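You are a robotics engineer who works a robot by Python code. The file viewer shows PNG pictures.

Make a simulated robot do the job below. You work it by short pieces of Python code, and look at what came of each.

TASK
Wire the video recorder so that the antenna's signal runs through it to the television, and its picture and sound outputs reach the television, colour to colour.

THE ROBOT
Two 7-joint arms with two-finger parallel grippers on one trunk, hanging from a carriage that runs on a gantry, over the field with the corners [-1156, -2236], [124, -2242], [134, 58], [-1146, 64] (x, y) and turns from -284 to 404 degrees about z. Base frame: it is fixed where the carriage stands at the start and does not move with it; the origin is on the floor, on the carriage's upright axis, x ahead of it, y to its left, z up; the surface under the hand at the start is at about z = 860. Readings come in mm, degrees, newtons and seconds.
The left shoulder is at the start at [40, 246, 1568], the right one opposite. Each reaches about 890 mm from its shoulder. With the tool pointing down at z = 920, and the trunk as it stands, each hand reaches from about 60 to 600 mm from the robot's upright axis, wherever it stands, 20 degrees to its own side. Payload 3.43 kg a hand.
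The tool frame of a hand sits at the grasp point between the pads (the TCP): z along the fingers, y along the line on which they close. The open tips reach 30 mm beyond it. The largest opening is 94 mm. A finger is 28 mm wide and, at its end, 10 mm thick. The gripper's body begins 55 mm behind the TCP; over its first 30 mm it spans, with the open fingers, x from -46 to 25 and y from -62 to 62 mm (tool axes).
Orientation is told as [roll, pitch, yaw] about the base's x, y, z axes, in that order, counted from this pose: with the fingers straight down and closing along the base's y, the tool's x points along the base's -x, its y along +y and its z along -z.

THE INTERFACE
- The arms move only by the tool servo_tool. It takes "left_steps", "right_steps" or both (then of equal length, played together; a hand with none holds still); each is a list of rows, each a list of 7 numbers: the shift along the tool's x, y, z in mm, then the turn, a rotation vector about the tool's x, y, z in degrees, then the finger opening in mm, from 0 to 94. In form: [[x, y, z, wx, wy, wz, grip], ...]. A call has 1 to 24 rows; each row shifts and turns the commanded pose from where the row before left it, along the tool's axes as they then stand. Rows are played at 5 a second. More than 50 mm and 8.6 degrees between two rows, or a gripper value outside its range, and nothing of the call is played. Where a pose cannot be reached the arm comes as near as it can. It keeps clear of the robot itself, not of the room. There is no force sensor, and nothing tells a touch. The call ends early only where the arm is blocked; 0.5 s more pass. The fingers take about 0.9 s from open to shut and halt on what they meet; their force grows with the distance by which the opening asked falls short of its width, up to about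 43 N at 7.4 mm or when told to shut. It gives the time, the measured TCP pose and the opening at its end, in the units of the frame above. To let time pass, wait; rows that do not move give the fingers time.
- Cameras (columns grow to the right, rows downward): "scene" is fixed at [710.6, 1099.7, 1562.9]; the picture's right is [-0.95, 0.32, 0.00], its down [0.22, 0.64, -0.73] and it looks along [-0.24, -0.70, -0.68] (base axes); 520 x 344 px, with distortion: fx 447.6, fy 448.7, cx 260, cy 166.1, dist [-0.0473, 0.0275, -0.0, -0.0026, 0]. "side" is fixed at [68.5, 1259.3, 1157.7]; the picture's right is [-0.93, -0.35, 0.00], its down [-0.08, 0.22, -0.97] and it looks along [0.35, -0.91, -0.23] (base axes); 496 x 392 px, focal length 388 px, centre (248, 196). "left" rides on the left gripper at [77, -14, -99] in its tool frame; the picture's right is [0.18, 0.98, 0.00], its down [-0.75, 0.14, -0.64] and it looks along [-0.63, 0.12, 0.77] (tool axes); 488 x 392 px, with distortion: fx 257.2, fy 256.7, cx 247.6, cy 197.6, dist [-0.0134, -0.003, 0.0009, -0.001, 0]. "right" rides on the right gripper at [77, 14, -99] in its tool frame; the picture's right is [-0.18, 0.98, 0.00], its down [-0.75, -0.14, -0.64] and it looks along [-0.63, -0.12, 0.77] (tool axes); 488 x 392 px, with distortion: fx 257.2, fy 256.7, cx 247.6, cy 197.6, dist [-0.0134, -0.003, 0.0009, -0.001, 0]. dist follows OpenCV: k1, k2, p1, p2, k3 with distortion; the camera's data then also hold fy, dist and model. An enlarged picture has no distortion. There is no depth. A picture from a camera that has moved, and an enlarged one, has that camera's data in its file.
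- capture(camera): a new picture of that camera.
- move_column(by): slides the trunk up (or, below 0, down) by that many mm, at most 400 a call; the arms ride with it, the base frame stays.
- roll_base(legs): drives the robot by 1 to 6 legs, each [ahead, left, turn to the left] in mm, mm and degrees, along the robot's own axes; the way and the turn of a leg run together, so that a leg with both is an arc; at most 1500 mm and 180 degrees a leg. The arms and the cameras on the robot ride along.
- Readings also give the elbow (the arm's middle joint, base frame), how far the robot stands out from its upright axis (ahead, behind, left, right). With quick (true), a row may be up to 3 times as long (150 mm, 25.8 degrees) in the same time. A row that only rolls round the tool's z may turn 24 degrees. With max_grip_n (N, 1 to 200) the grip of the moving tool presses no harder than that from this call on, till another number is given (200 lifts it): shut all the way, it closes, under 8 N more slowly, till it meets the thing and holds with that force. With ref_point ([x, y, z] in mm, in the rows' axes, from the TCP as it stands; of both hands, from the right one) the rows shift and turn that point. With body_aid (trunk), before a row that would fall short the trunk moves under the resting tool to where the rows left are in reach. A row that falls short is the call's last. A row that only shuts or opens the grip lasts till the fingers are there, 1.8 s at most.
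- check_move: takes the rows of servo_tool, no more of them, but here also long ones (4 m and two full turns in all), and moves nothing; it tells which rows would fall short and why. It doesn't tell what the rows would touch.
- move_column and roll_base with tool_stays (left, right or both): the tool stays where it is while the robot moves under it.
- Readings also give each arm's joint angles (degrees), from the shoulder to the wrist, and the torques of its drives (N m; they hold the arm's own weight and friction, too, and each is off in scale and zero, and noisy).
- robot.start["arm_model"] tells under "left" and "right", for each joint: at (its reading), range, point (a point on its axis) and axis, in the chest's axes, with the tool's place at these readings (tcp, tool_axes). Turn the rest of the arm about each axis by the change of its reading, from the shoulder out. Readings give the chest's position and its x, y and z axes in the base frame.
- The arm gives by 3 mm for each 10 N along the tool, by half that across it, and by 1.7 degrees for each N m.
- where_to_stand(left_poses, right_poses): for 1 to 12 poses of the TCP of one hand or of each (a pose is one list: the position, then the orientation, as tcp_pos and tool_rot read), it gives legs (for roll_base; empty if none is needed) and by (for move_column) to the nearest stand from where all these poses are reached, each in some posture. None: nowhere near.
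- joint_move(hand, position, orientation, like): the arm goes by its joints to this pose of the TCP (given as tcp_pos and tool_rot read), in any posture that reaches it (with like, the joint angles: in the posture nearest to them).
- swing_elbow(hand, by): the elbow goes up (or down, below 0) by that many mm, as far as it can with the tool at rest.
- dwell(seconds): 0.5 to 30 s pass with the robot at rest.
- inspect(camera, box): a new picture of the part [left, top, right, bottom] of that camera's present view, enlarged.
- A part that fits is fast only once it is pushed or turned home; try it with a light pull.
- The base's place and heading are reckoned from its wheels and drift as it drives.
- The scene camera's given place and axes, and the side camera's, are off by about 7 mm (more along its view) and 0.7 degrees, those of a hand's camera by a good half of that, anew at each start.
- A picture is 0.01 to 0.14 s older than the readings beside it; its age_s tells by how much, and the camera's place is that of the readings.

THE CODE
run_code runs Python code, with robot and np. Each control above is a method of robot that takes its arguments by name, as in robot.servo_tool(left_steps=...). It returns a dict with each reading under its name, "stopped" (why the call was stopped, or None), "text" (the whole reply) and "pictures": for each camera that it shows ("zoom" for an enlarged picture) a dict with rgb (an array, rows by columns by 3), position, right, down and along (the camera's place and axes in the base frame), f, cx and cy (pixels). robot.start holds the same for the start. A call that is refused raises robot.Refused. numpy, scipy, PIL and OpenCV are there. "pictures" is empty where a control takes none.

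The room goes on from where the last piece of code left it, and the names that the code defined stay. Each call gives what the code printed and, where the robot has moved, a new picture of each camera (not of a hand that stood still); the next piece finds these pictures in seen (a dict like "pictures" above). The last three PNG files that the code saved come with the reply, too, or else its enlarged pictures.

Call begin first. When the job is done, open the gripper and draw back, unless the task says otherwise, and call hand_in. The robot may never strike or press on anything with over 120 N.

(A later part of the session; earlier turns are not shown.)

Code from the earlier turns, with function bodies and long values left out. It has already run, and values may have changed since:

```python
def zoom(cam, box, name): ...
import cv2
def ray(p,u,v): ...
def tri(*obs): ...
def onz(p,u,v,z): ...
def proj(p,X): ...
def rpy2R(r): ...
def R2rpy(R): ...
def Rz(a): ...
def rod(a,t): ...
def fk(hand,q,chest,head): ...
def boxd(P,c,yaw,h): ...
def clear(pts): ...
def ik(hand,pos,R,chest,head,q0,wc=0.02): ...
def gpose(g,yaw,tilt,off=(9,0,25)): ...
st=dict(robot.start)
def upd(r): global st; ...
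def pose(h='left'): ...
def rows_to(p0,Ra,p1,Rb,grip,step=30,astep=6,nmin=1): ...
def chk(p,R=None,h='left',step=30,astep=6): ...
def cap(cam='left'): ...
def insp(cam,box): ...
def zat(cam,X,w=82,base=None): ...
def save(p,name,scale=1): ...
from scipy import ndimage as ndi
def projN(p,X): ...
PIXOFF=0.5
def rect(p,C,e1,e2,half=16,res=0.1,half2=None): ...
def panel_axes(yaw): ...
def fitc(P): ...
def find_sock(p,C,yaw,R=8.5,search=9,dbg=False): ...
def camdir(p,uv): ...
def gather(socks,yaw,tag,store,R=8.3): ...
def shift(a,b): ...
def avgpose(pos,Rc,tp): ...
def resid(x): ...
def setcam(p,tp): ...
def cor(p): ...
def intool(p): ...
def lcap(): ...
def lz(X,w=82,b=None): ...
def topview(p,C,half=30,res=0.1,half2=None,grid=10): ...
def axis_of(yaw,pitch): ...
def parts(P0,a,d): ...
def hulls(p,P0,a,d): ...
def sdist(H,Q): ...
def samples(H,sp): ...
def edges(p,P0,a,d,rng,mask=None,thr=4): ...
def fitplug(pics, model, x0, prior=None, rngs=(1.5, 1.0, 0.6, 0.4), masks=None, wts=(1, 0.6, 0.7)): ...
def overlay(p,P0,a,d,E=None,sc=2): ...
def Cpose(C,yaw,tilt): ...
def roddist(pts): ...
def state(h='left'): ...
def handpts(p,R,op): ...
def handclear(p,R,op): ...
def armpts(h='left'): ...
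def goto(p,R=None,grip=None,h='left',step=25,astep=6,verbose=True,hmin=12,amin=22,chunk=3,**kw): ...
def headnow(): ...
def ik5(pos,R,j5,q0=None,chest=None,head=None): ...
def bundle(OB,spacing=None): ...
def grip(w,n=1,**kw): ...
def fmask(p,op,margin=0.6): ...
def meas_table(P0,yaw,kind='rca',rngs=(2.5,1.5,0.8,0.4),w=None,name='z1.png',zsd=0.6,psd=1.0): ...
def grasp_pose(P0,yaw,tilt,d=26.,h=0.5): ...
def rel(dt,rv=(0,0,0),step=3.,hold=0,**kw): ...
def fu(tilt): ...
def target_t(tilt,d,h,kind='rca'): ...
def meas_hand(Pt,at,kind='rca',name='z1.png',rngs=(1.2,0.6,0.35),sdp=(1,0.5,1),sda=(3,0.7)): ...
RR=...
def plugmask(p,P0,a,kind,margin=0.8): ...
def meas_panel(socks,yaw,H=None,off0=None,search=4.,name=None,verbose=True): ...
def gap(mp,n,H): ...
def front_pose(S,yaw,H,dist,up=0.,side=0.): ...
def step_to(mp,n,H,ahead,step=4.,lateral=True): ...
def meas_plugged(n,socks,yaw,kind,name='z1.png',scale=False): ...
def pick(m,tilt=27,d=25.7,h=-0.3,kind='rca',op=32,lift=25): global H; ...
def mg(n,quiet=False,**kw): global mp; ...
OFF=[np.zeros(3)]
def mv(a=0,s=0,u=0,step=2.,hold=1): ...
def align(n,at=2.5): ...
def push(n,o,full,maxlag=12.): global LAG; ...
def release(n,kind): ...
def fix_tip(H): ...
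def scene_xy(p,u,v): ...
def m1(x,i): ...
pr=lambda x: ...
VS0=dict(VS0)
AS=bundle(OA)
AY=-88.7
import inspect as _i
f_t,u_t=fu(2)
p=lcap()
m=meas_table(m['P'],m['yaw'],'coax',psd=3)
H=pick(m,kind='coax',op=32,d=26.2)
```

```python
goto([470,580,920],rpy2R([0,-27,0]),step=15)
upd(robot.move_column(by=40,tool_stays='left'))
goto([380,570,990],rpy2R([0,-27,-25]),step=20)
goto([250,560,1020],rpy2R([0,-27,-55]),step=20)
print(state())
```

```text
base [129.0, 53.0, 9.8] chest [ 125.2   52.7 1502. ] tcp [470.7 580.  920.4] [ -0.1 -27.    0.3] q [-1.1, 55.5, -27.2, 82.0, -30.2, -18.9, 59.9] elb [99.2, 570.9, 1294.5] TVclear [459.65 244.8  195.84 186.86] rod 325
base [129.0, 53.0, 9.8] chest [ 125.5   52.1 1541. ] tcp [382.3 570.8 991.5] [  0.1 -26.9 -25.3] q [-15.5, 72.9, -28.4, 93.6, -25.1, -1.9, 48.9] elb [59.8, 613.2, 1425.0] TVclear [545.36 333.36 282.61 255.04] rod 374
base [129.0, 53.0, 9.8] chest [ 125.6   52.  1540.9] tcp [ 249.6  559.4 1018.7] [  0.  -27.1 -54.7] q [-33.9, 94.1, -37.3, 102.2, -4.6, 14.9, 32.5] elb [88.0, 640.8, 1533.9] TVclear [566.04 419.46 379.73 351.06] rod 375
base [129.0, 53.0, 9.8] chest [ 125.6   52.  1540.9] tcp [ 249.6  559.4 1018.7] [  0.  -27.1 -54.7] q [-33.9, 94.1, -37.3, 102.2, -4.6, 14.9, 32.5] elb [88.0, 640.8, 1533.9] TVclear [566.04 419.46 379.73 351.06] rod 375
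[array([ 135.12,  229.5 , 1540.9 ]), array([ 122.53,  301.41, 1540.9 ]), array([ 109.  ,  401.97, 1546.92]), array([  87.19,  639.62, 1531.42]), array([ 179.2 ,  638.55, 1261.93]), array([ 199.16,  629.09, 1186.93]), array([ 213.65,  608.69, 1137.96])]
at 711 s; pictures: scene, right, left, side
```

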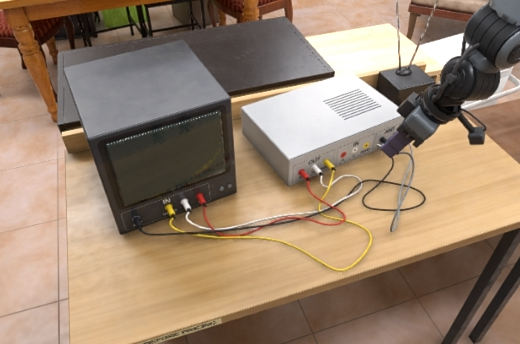

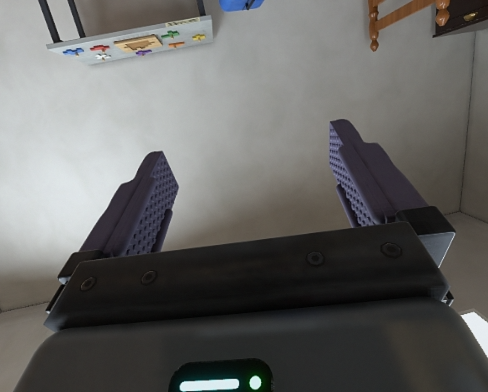

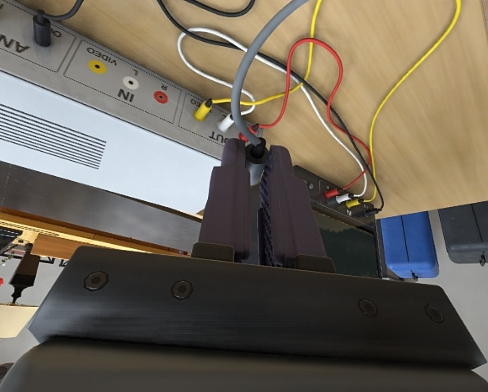

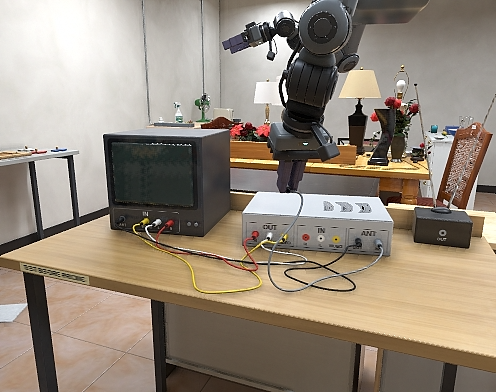

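```python
goto([110,560,1010],rpy2R([0,-27,-75]),step=20)
goto([-20,520,980],rpy2R([0,-27,-88]),step=20)
goto([-70,440,925],rpy2R([0,-27,-88.7]),step=20)
print(state())
```

```text
base [129.1, 53.0, 9.8] chest [ 125.5   52.1 1541. ] tcp [ 108.5  559.8 1009.4] [  0.2 -27.1 -74.9] q [-41.9, 97.1, -49.9, 99.6, 6.9, 22.3, 10.3] elb [89.1, 641.3, 1539.4] TVclear [566.72 499.64 476.19 456.18] rod 375
base [129.0, 53.0, 9.8] chest [ 125.6   52.  1541. ] tcp [-19.9 520.  982.2] [  0.  -27.1 -88.1] q [-47.5, 88.3, -56.4, 95.6, 8.9, 20.1, -11.2] elb [51.7, 632.4, 1504.1] TVclear [566.6  559.1  550.84 542.08] rod 375
base [129.0, 53.0, 9.8] chest [ 125.6   52.1 1541. ] tcp [-70.  440.8 923.4] [ -0.6 -27.  -88.8] q [-45.3, 73.1, -58.0, 90.5, 4.6, 12.8, -21.2] elb [-10.1, 597.9, 1444.6] TVclear [565.9  565.93 566.03 565.89] rod 374
base [129.0, 53.0, 9.8] chest [ 125.6   52.1 1541. ] tcp [-70.  440.8 923.4] [ -0.6 -27.  -88.8] q [-45.3, 73.1, -58.0, 90.5, 4.6, 12.8, -21.2] elb [-10.1, 597.9, 1444.6] TVclear [565.9  565.93 566.03 565.89] rod 374
[array([ 135.14,  229.6 , 1541.  ]), array([ 122.56,  301.51, 1541.  ]), array([  85.07,  393.68, 1520.21]), array([  -7.29,  599.98, 1442.11]), array([ -62.71,  547.34, 1167.8 ]), array([ -69.06,  527.05, 1092.56]), array([ -68.9 ,  502.11, 1043.54])]
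at 718 s; pictures: scene, left, side
```

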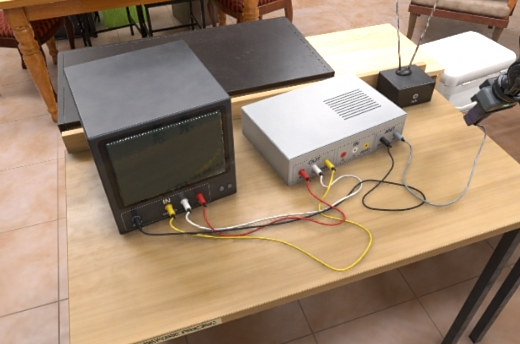

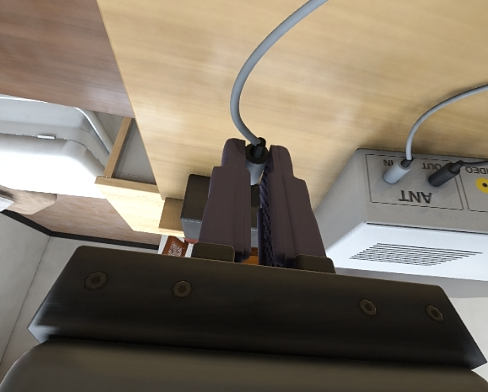

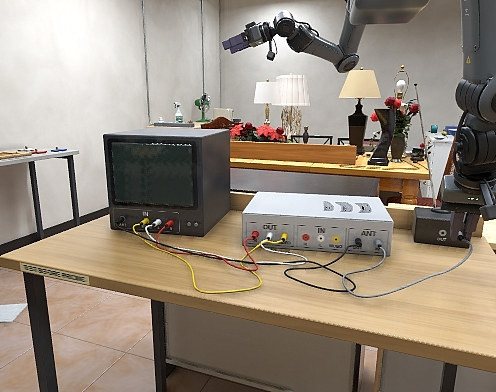

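```python
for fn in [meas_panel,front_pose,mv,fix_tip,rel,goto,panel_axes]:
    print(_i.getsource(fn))
H2=meas_hand(H['Pt'],H['at'],'coax',name='z2.png')
goto(*front_pose(np.array(AS['an']),AY,H,110,up=10,side=-30),step=15)
goto(*front_pose(np.array(AS['an']),AY,H,50,up=0,side=-30),step=10)
p=lcap(); save(p,'cur.png',2)
```

```text
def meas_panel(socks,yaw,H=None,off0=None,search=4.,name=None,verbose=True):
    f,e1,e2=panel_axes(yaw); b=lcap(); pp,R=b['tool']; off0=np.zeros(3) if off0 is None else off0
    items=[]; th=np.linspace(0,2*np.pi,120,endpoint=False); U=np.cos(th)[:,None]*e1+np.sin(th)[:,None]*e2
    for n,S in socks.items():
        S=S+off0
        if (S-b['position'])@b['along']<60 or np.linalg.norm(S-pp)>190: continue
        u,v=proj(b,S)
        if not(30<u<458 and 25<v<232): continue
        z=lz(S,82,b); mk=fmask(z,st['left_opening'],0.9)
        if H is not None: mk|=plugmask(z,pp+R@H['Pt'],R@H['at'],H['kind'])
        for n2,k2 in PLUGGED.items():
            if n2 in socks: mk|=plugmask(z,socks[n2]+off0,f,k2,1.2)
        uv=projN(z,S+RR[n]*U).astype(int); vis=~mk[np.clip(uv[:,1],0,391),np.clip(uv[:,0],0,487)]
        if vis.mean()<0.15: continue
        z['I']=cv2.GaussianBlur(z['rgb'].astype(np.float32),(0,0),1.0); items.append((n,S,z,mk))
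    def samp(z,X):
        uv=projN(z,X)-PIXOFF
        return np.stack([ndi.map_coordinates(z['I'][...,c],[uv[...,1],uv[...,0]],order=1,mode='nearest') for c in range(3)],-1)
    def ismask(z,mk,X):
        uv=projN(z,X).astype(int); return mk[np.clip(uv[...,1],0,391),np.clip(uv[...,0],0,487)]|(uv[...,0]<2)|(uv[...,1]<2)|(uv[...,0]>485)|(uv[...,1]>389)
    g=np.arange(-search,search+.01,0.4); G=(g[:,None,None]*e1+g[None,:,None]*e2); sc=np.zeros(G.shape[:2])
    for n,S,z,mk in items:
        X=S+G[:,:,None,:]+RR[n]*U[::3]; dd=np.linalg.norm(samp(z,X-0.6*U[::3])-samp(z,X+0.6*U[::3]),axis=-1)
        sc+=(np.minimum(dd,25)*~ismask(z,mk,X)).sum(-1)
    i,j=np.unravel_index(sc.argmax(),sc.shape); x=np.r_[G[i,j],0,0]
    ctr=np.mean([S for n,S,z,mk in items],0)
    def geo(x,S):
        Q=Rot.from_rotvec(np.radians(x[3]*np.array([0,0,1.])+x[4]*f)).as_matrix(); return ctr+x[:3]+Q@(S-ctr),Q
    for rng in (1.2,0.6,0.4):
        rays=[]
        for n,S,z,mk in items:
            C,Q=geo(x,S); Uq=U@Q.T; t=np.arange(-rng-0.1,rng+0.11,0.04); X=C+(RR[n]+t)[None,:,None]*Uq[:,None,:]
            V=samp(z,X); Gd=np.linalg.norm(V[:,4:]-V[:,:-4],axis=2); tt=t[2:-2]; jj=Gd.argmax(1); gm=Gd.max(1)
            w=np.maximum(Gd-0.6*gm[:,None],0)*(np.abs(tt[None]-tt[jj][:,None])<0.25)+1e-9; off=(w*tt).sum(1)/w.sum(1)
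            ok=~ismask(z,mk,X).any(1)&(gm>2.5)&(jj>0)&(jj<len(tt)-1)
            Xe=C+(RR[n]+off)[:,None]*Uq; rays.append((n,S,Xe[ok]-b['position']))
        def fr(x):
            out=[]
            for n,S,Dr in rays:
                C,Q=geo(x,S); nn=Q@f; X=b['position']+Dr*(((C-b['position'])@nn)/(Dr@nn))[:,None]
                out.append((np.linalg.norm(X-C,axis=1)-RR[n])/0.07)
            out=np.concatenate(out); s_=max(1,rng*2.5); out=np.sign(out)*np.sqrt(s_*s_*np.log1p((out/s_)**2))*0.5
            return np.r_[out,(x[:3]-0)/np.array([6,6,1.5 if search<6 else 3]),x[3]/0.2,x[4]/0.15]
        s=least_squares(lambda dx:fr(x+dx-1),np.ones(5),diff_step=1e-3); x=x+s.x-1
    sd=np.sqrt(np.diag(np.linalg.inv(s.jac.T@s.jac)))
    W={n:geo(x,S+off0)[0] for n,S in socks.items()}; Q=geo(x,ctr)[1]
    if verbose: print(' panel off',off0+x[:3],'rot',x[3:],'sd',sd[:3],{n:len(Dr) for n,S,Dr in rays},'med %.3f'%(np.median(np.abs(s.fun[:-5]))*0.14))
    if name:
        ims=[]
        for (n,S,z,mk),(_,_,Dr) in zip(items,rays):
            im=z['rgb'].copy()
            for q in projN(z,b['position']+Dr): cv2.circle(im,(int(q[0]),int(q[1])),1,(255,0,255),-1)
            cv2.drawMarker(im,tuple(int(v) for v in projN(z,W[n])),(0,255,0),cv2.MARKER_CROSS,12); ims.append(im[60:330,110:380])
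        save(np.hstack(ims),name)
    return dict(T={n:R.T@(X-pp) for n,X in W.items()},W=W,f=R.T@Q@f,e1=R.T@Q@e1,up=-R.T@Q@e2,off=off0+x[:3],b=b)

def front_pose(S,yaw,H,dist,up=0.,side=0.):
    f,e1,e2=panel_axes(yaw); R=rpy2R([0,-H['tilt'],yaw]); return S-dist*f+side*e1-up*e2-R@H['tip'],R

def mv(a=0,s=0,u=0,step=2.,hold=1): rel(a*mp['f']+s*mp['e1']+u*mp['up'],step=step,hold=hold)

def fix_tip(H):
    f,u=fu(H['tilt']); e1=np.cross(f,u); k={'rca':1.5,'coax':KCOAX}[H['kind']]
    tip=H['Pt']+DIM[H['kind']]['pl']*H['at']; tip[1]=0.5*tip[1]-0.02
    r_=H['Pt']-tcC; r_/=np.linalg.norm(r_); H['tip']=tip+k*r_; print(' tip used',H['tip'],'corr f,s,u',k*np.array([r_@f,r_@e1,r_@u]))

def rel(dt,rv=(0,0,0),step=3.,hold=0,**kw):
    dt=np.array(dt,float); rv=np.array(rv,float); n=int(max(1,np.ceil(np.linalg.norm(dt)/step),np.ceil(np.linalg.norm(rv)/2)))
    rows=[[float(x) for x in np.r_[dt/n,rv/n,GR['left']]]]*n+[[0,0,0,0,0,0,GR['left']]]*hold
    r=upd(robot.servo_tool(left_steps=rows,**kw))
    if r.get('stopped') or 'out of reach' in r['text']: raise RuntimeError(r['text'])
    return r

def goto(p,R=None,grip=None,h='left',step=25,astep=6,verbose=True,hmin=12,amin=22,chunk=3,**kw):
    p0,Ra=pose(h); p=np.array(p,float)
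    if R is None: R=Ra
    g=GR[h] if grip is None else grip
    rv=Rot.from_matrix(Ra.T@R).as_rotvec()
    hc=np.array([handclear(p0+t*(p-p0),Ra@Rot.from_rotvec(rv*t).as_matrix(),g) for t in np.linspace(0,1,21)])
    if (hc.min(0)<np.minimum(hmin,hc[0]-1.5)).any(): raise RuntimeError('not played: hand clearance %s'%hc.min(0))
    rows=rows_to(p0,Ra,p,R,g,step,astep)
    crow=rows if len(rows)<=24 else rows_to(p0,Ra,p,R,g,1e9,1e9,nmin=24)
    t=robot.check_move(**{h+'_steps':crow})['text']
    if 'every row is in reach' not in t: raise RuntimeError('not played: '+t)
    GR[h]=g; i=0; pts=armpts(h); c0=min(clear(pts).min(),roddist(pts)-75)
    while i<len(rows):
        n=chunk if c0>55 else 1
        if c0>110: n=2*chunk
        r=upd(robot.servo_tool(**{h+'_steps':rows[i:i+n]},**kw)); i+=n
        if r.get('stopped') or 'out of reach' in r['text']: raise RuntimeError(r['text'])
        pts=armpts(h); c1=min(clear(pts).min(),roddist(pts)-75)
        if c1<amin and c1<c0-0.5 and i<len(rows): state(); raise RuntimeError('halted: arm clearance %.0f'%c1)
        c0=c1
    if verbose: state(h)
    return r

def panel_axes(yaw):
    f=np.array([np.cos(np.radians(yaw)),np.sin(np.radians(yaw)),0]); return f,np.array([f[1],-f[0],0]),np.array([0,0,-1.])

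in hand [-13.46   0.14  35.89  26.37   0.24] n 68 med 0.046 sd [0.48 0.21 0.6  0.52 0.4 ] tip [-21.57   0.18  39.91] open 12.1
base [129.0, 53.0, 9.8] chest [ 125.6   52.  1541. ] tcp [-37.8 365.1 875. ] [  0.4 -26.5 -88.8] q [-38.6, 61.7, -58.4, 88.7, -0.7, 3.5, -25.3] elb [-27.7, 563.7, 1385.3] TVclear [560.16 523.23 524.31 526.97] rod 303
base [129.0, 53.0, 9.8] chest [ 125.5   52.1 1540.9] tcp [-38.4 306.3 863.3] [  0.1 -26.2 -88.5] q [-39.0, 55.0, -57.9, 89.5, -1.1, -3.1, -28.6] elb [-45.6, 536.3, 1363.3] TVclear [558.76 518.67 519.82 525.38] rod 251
at 723 s; pictures: scene, left, side, z2.png, cur.png
```

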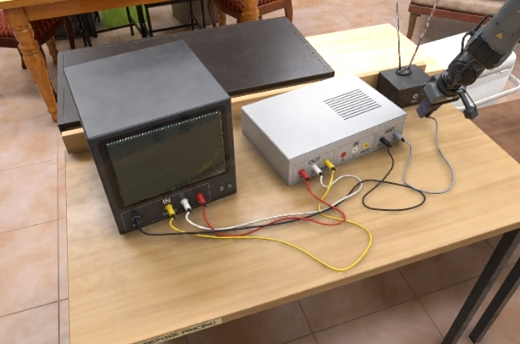

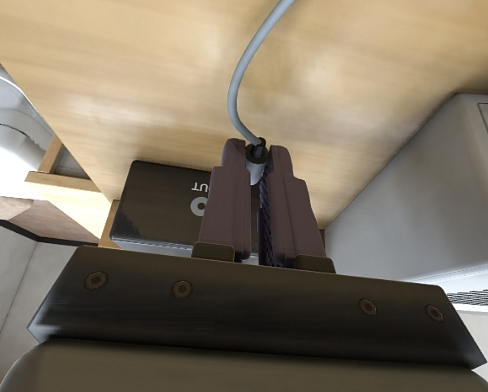

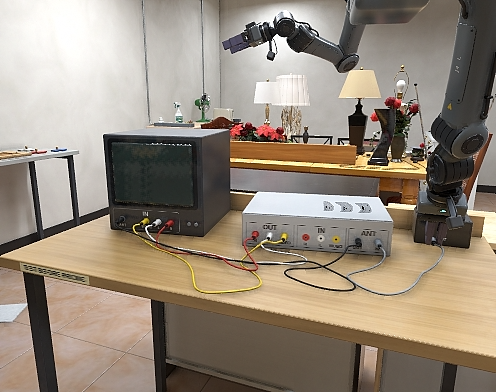

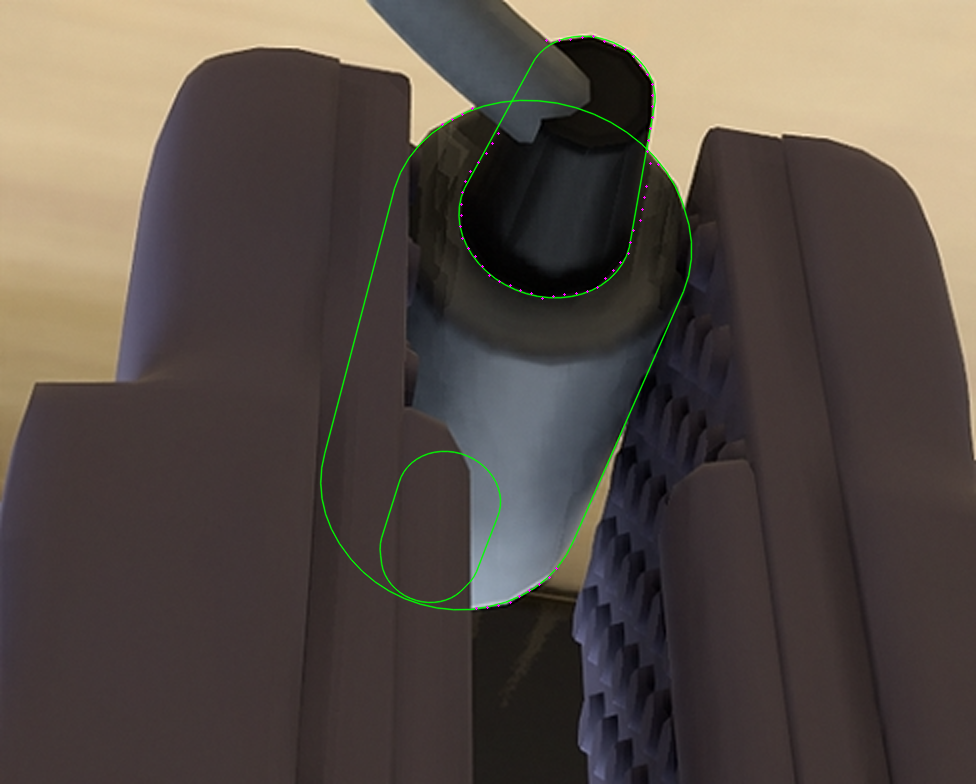

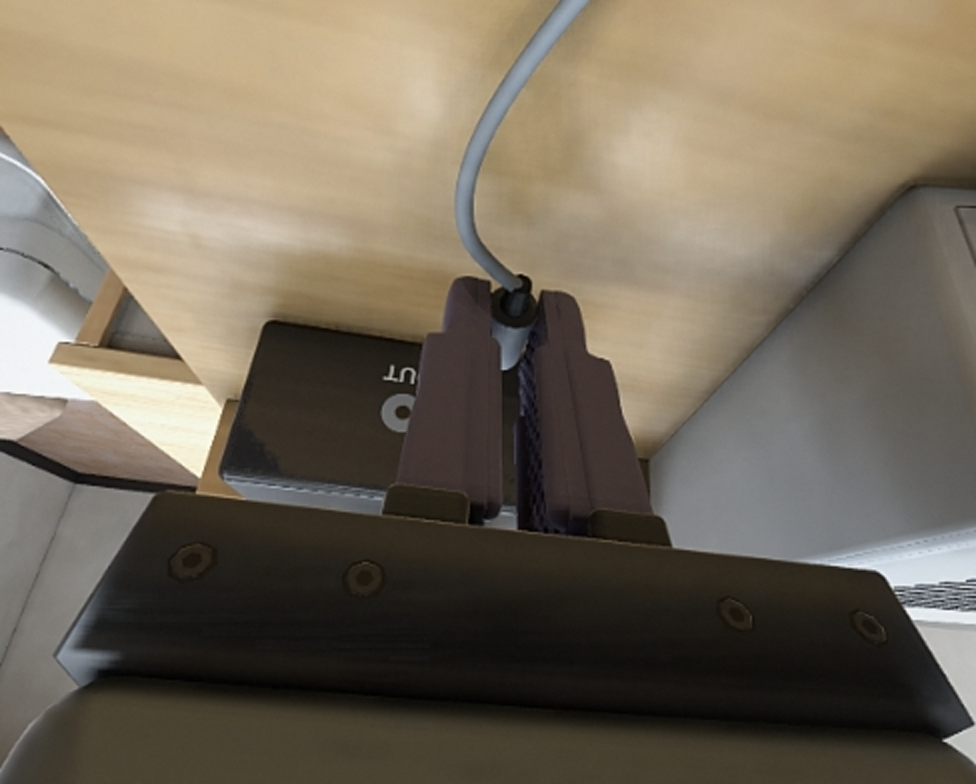

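```python
CUR=({'an':np.array(AS['an'],float)},AY); OFF[0]=np.zeros(3)
o=mg('an',name='z1.png',search=6)
mv(o[0]-20,0,o[2],step=5); o=mg('an',name='z2.png')
p=lcap(); save(p,'cur.png',2)
```

```text
gap [50.57 28.95  1.59] ang [-0.41 -0.25] off [-0.33  0.4   1.02] tq2,6 8.71 0.42
  gap [19.92 28.48  0.34] ang [-0.43 -0.28] off [-0.44  0.2   0.37] tq2,6 7.22 0.24
at 725 s; pictures: scene, left, side, z1.png, z2.png, cur.png
```

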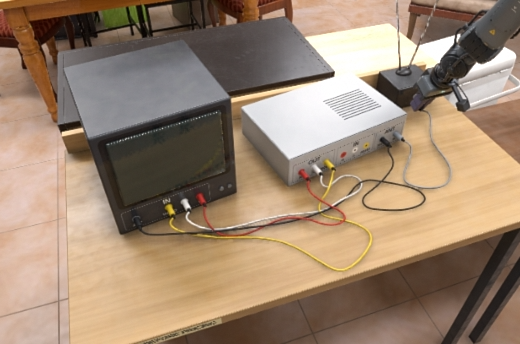

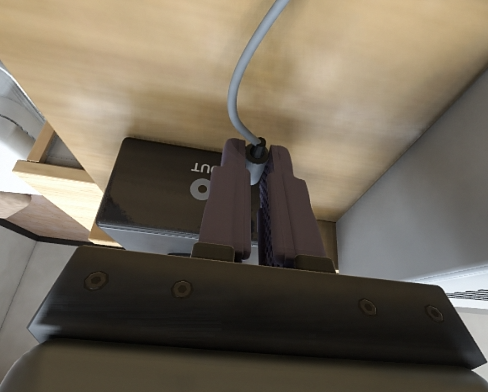

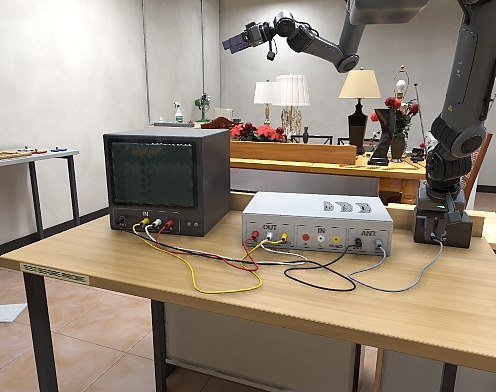

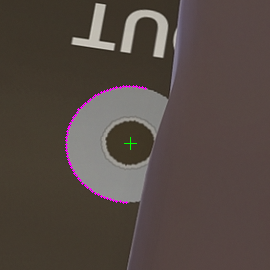

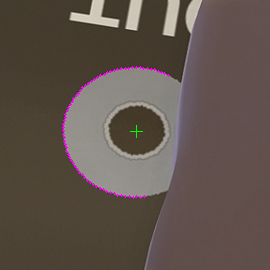

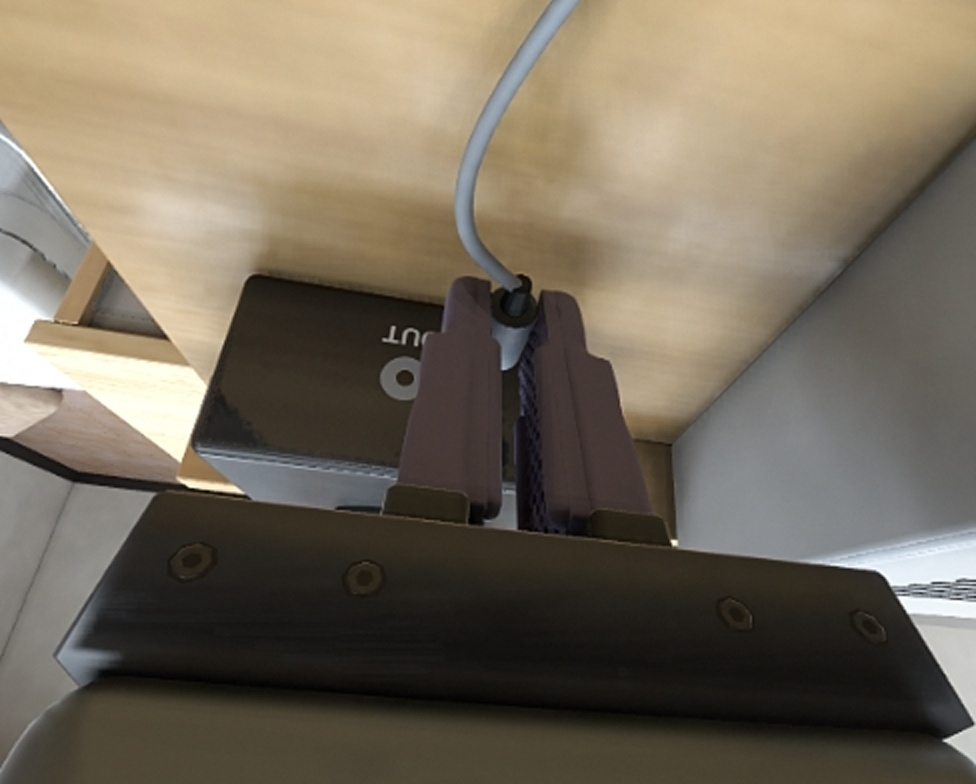

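```python
SA=np.array(AS['an'],float); fA,e1A,e2A=panel_axes(AY)
def face_obs(S,a=64.,bb=64.,c=34.,rng=3.,name=None,ring=True):
    b=lcap(); pp,R=b['tool']; out={'b':b,'C':b['position'].copy(),'pp':pp.copy(),'R':R.copy()}; ims=[]
    segs={'L':(S+a*e1A+0*e2A,e2A,e1A,26),'R':(S-bb*e1A,e2A,-e1A,26),'B1':(S+c*e2A+38*e1A,e1A,e2A,20),'B2':(S+c*e2A-38*e1A,e1A,e2A,20)}
    def samp(z,X):
        uv=projN(z,X)-PIXOFF
        return np.stack([ndi.map_coordinates(z['I'][...,k],[uv[...,1],uv[...,0]],order=1,mode='nearest') for k in range(3)],-1)
    def ism(z,mk,X):
        uv=projN(z,X).astype(int); return mk[np.clip(uv[...,1],0,391),np.clip(uv[...,0],0,487)]|(uv[...,0]<2)|(uv[...,1]<2)|(uv[...,0]>485)|(uv[...,1]>389)
    for k,(M,t,n,hl) in segs.items():
        z=lz(M,120,b); z['I']=cv2.GaussianBlur(z['rgb'].astype(np.float32),(0,0),1.0); mk=fmask(z,st['left_opening'],1.5)
        s=np.linspace(-hl,hl,41); tt=np.arange(-rng,rng+.01,0.05); X=M+s[:,None,None]*t+tt[None,:,None]*n
        V=samp(z,X).sum(-1); Gd=V[:,4:]-V[:,:-4]; t2=tt[2:-2]; jj=Gd.argmax(1); gm=Gd.max(1)
        w=np.maximum(Gd-0.6*gm[:,None],0)*(np.abs(t2[None]-t2[jj][:,None])<0.4)+1e-9; off=(w*t2).sum(1)/w.sum(1)
        ok=~ism(z,mk,X).any(1)&(gm>12)&(jj>0)&(jj<len(t2)-1)
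        Xe=M+s[:,None]*t+off[:,None]*n; out[k]=(Xe[ok]-b['position'])
        im=z['rgb'].copy()
        for q in projN(z,Xe[ok]) if ok.any() else []: cv2.circle(im,(int(q[0]),int(q[1])),2,(255,0,255),-1)
        ims.append(im); out[k+'o']=(ok.sum(),np.median(off[ok]) if ok.any() else np.nan,np.std(off[ok]) if ok.any() else np.nan)
    z=lz(S,82,b); z['I']=cv2.GaussianBlur(z['rgb'].astype(np.float32),(0,0),1.0); mk=fmask(z,st['left_opening'],0.9)|plugmask(z,pp+R@H['Pt'],R@H['at'],H['kind'])
    th=np.linspace(0,2*np.pi,120,endpoint=False); U=np.cos(th)[:,None]*e1A+np.sin(th)[:,None]*e2A
    tt=np.arange(-1.6,1.61,0.04); X=S+(RR['an']+tt)[None,:,None]*U[:,None,:]
    V=samp(z,X).sum(-1); Gd=-(V[:,4:]-V[:,:-4]); t2=tt[2:-2]; jj=Gd.argmax(1); gm=Gd.max(1)
    w=np.maximum(Gd-0.6*gm[:,None],0)*(np.abs(t2[None]-t2[jj][:,None])<0.25)+1e-9; off=(w*t2).sum(1)/w.sum(1)
    ok=~ism(z,mk,X).any(1)&(gm>12)&(jj>0)&(jj<len(t2)-1); Xe=S+(RR['an']+off)[:,None]*U; out['ring']=Xe[ok]-b['position']
    im=z['rgb'].copy()
    for q in projN(z,Xe[ok]) if ok.any() else []: cv2.circle(im,(int(q[0]),int(q[1])),1,(255,0,255),-1)
    ims.append(im); ims.append(cv2.resize(b['rgb'],(488,392)))
    if name: save(np.vstack([np.hstack(ims[:3]),np.hstack(ims[3:])]),name,1)
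    print({k:np.round(out[k+'o'],2).tolist() for k in segs},'ring',ok.sum())
    return out
OBS=[]
mv(0,-4,0); OBS.append(face_obs(SA+OFF[0],name='z1.png'))
```

```text
{'L': [41.0, -2.56, 0.04], 'R': [0.0, nan, nan], 'B1': [41.0, 0.06, 0.12], 'B2': [5.0, -0.51, 0.29]} ring 95
at 726 s; pictures: scene, left, side, z1.png
```

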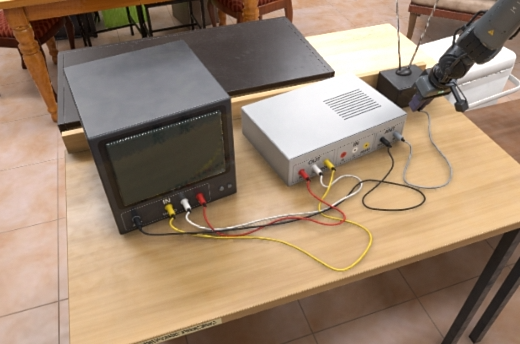

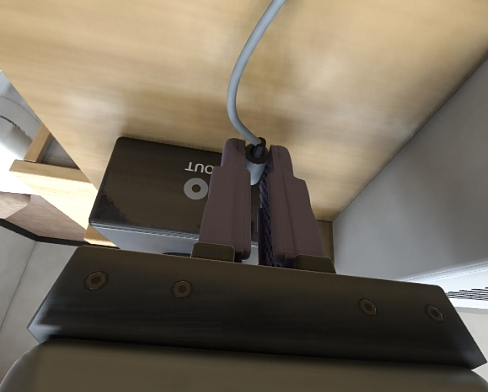

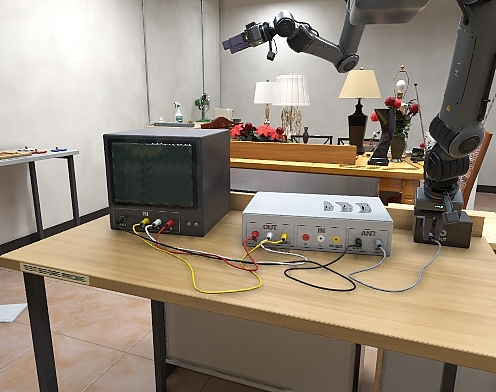

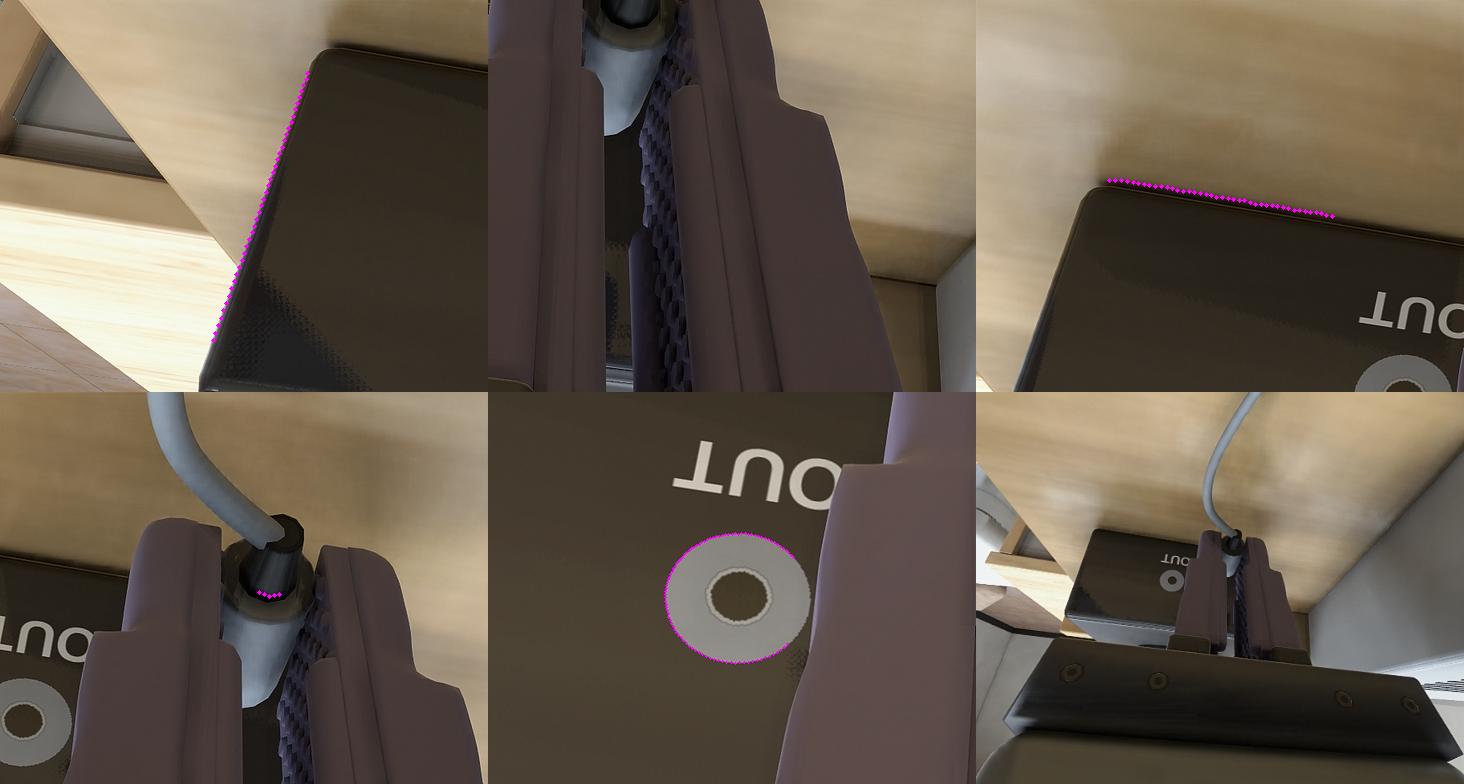

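```python
src=_i.getsource(face_obs).replace("mk=fmask(z,st['left_opening'],1.5)","mk=fmask(z,st['left_opening'],1.5)|plugmask(z,pp+R@H['Pt'],R@H['at'],H['kind'])").replace("a=64.,bb=64.","a=62.,bb=62.")
src=src.replace("        im=z['rgb'].copy()\n        for q in projN(z,Xe[ok]) if ok.any() else []: cv2.circle(im,(int(q[0]),int(q[1])),2","        out['z'+k]=z\n        im=z['rgb'].copy()\n        for q in projN(z,Xe[ok]) if ok.any() else []: cv2.circle(im,(int(q[0]),int(q[1])),2")
exec(src)
OBS=[face_obs(SA+OFF[0])]
mv(0,32.5,0,step=6); OBS.append(face_obs(SA+OFF[0],name='z1.png'))
mv(0,42,0,step=6); OBS.append(face_obs(SA+OFF[0],name='z2.png')); mg('an')
```

```text
{'L': [41.0, -0.56, 0.04], 'R': [0.0, nan, nan], 'B1': [41.0, 0.07, 0.12], 'B2': [0.0, nan, nan]} ring 95
{'L': [41.0, 0.53, 0.11], 'R': [22.0, 0.82, 0.04], 'B1': [34.0, 0.81, 0.1], 'B2': [8.0, 0.43, 0.07]} ring 0
{'L': [0.0, nan, nan], 'R': [41.0, -0.65, 0.12], 'B1': [0.0, nan, nan], 'B2': [41.0, 1.78, 0.08]} ring 0
numpy/_core/fromnumeric.py:3860: RuntimeWarning: Mean of empty slice.
  return _methods._mean(a, axis=axis, dtype=dtype,
numpy/_core/_methods.py:144: RuntimeWarning: invalid value encountered in scalar divide
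  ret = ret.dtype.type(ret / rcount)
Traceback (most recent call last):
  File "code42", line 4, in mg
    mp=meas_panel(CUR[0],CUR[1],H,verbose=False,off0=OFF[0],**kw); v=mp['T'][n]-H['tip']; o=np.array([v@mp['f'],v@mp['e1'],v@mp['up']]); OFF[0]=mp['off']
  File "code31", line 52, in meas_panel
    s=least_squares(lambda dx:fr(x+dx-1),np.ones(5),diff_step=1e-3); x=x+s.x-1
  File "code31", line 52, in <lambda>
    s=least_squares(lambda dx:fr(x+dx-1),np.ones(5),diff_step=1e-3); x=x+s.x-1
                              ~~^^^^^^^^
  File "code31", line 50, in fr
    out=np.concatenate(out); s_=max(1,rng*2.5); out=np.sign(out)*np.sqrt(s_*s_*np.log1p((out/s_)**2))*0.5
ValueError: need at least one array to concatenate
at 729 s; pictures: scene, left, side, z1.png, z2.png
```

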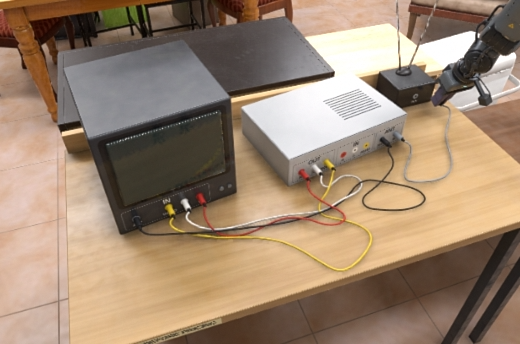

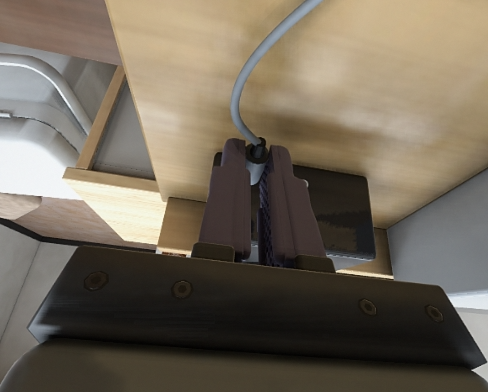

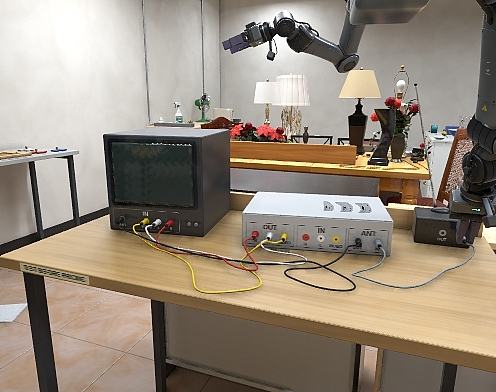

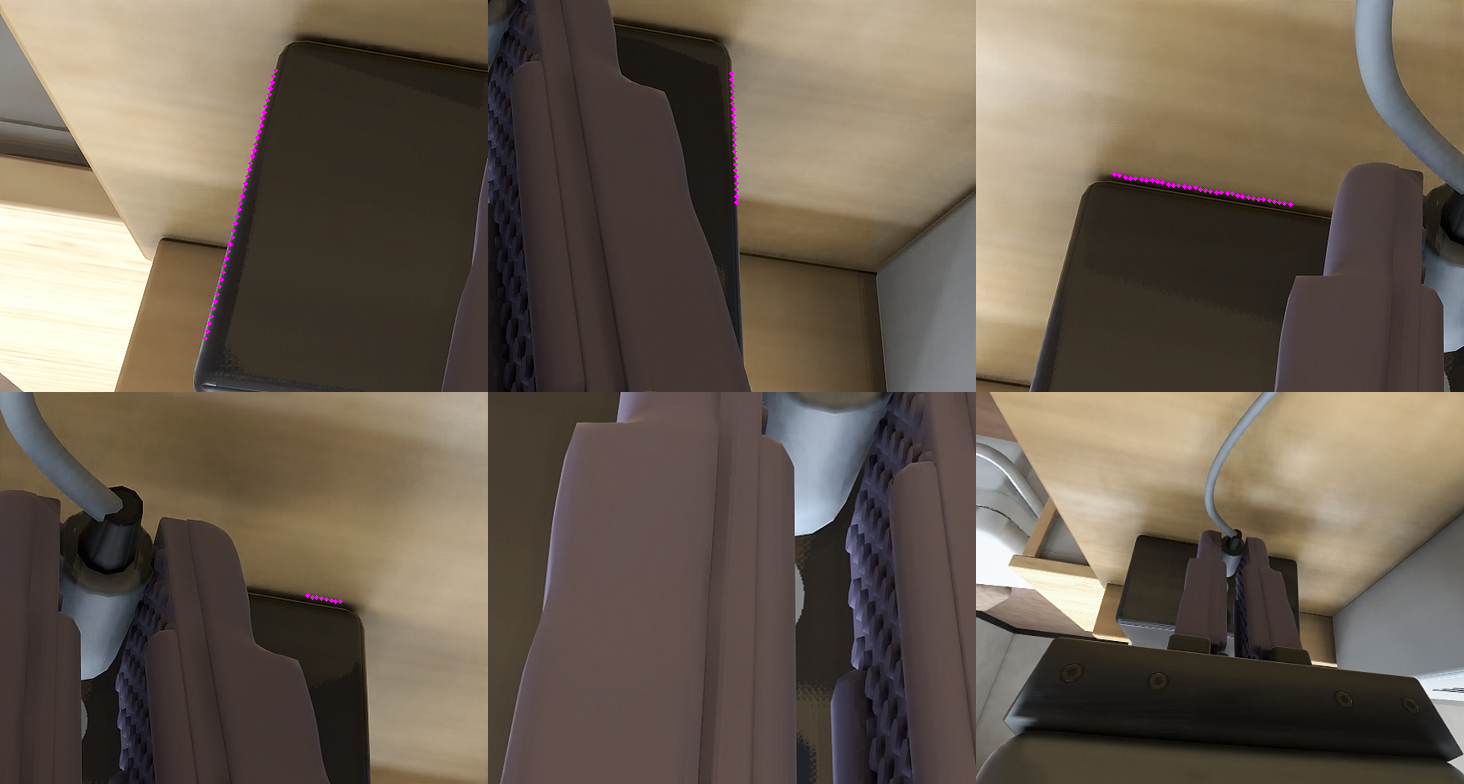

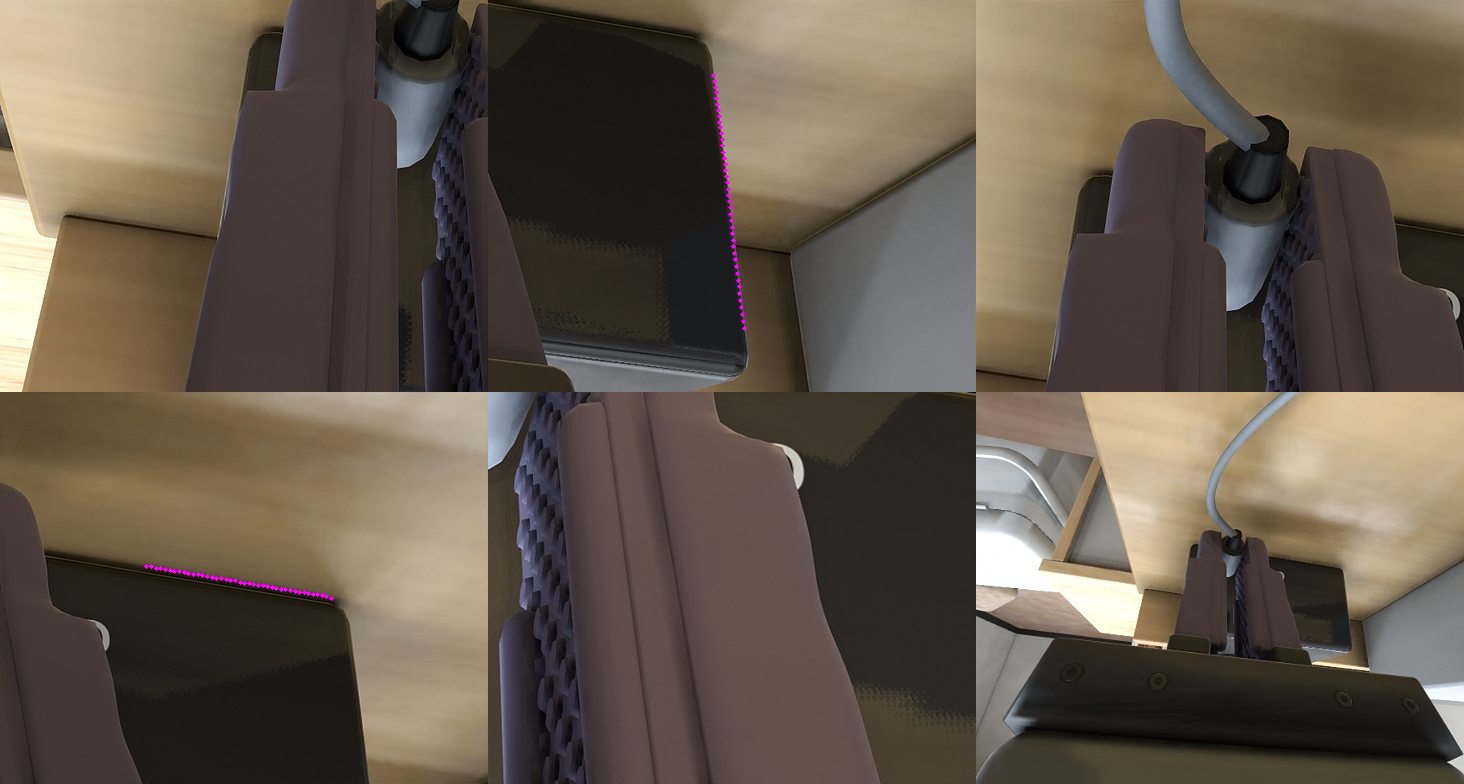

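```python
mv(0,30,0,step=6); OBS.append(face_obs(SA+OFF[0],name='z1.png'))
mv(0,-62,0,step=8); OBS.append(face_obs(SA+OFF[0],name='z2.png'))
```

```text
{'L': [0.0, nan, nan], 'R': [41.0, -0.64, 0.16], 'B1': [5.0, 1.29, 0.02], 'B2': [41.0, 0.89, 0.1]} ring 120
{'L': [41.0, 1.34, 0.1], 'R': [41.0, 0.64, 0.09], 'B1': [23.0, 1.0, 0.1], 'B2': [19.0, 0.63, 0.06]} ring 5
at 733 s; pictures: scene, left, side, z1.png, z2.png
```

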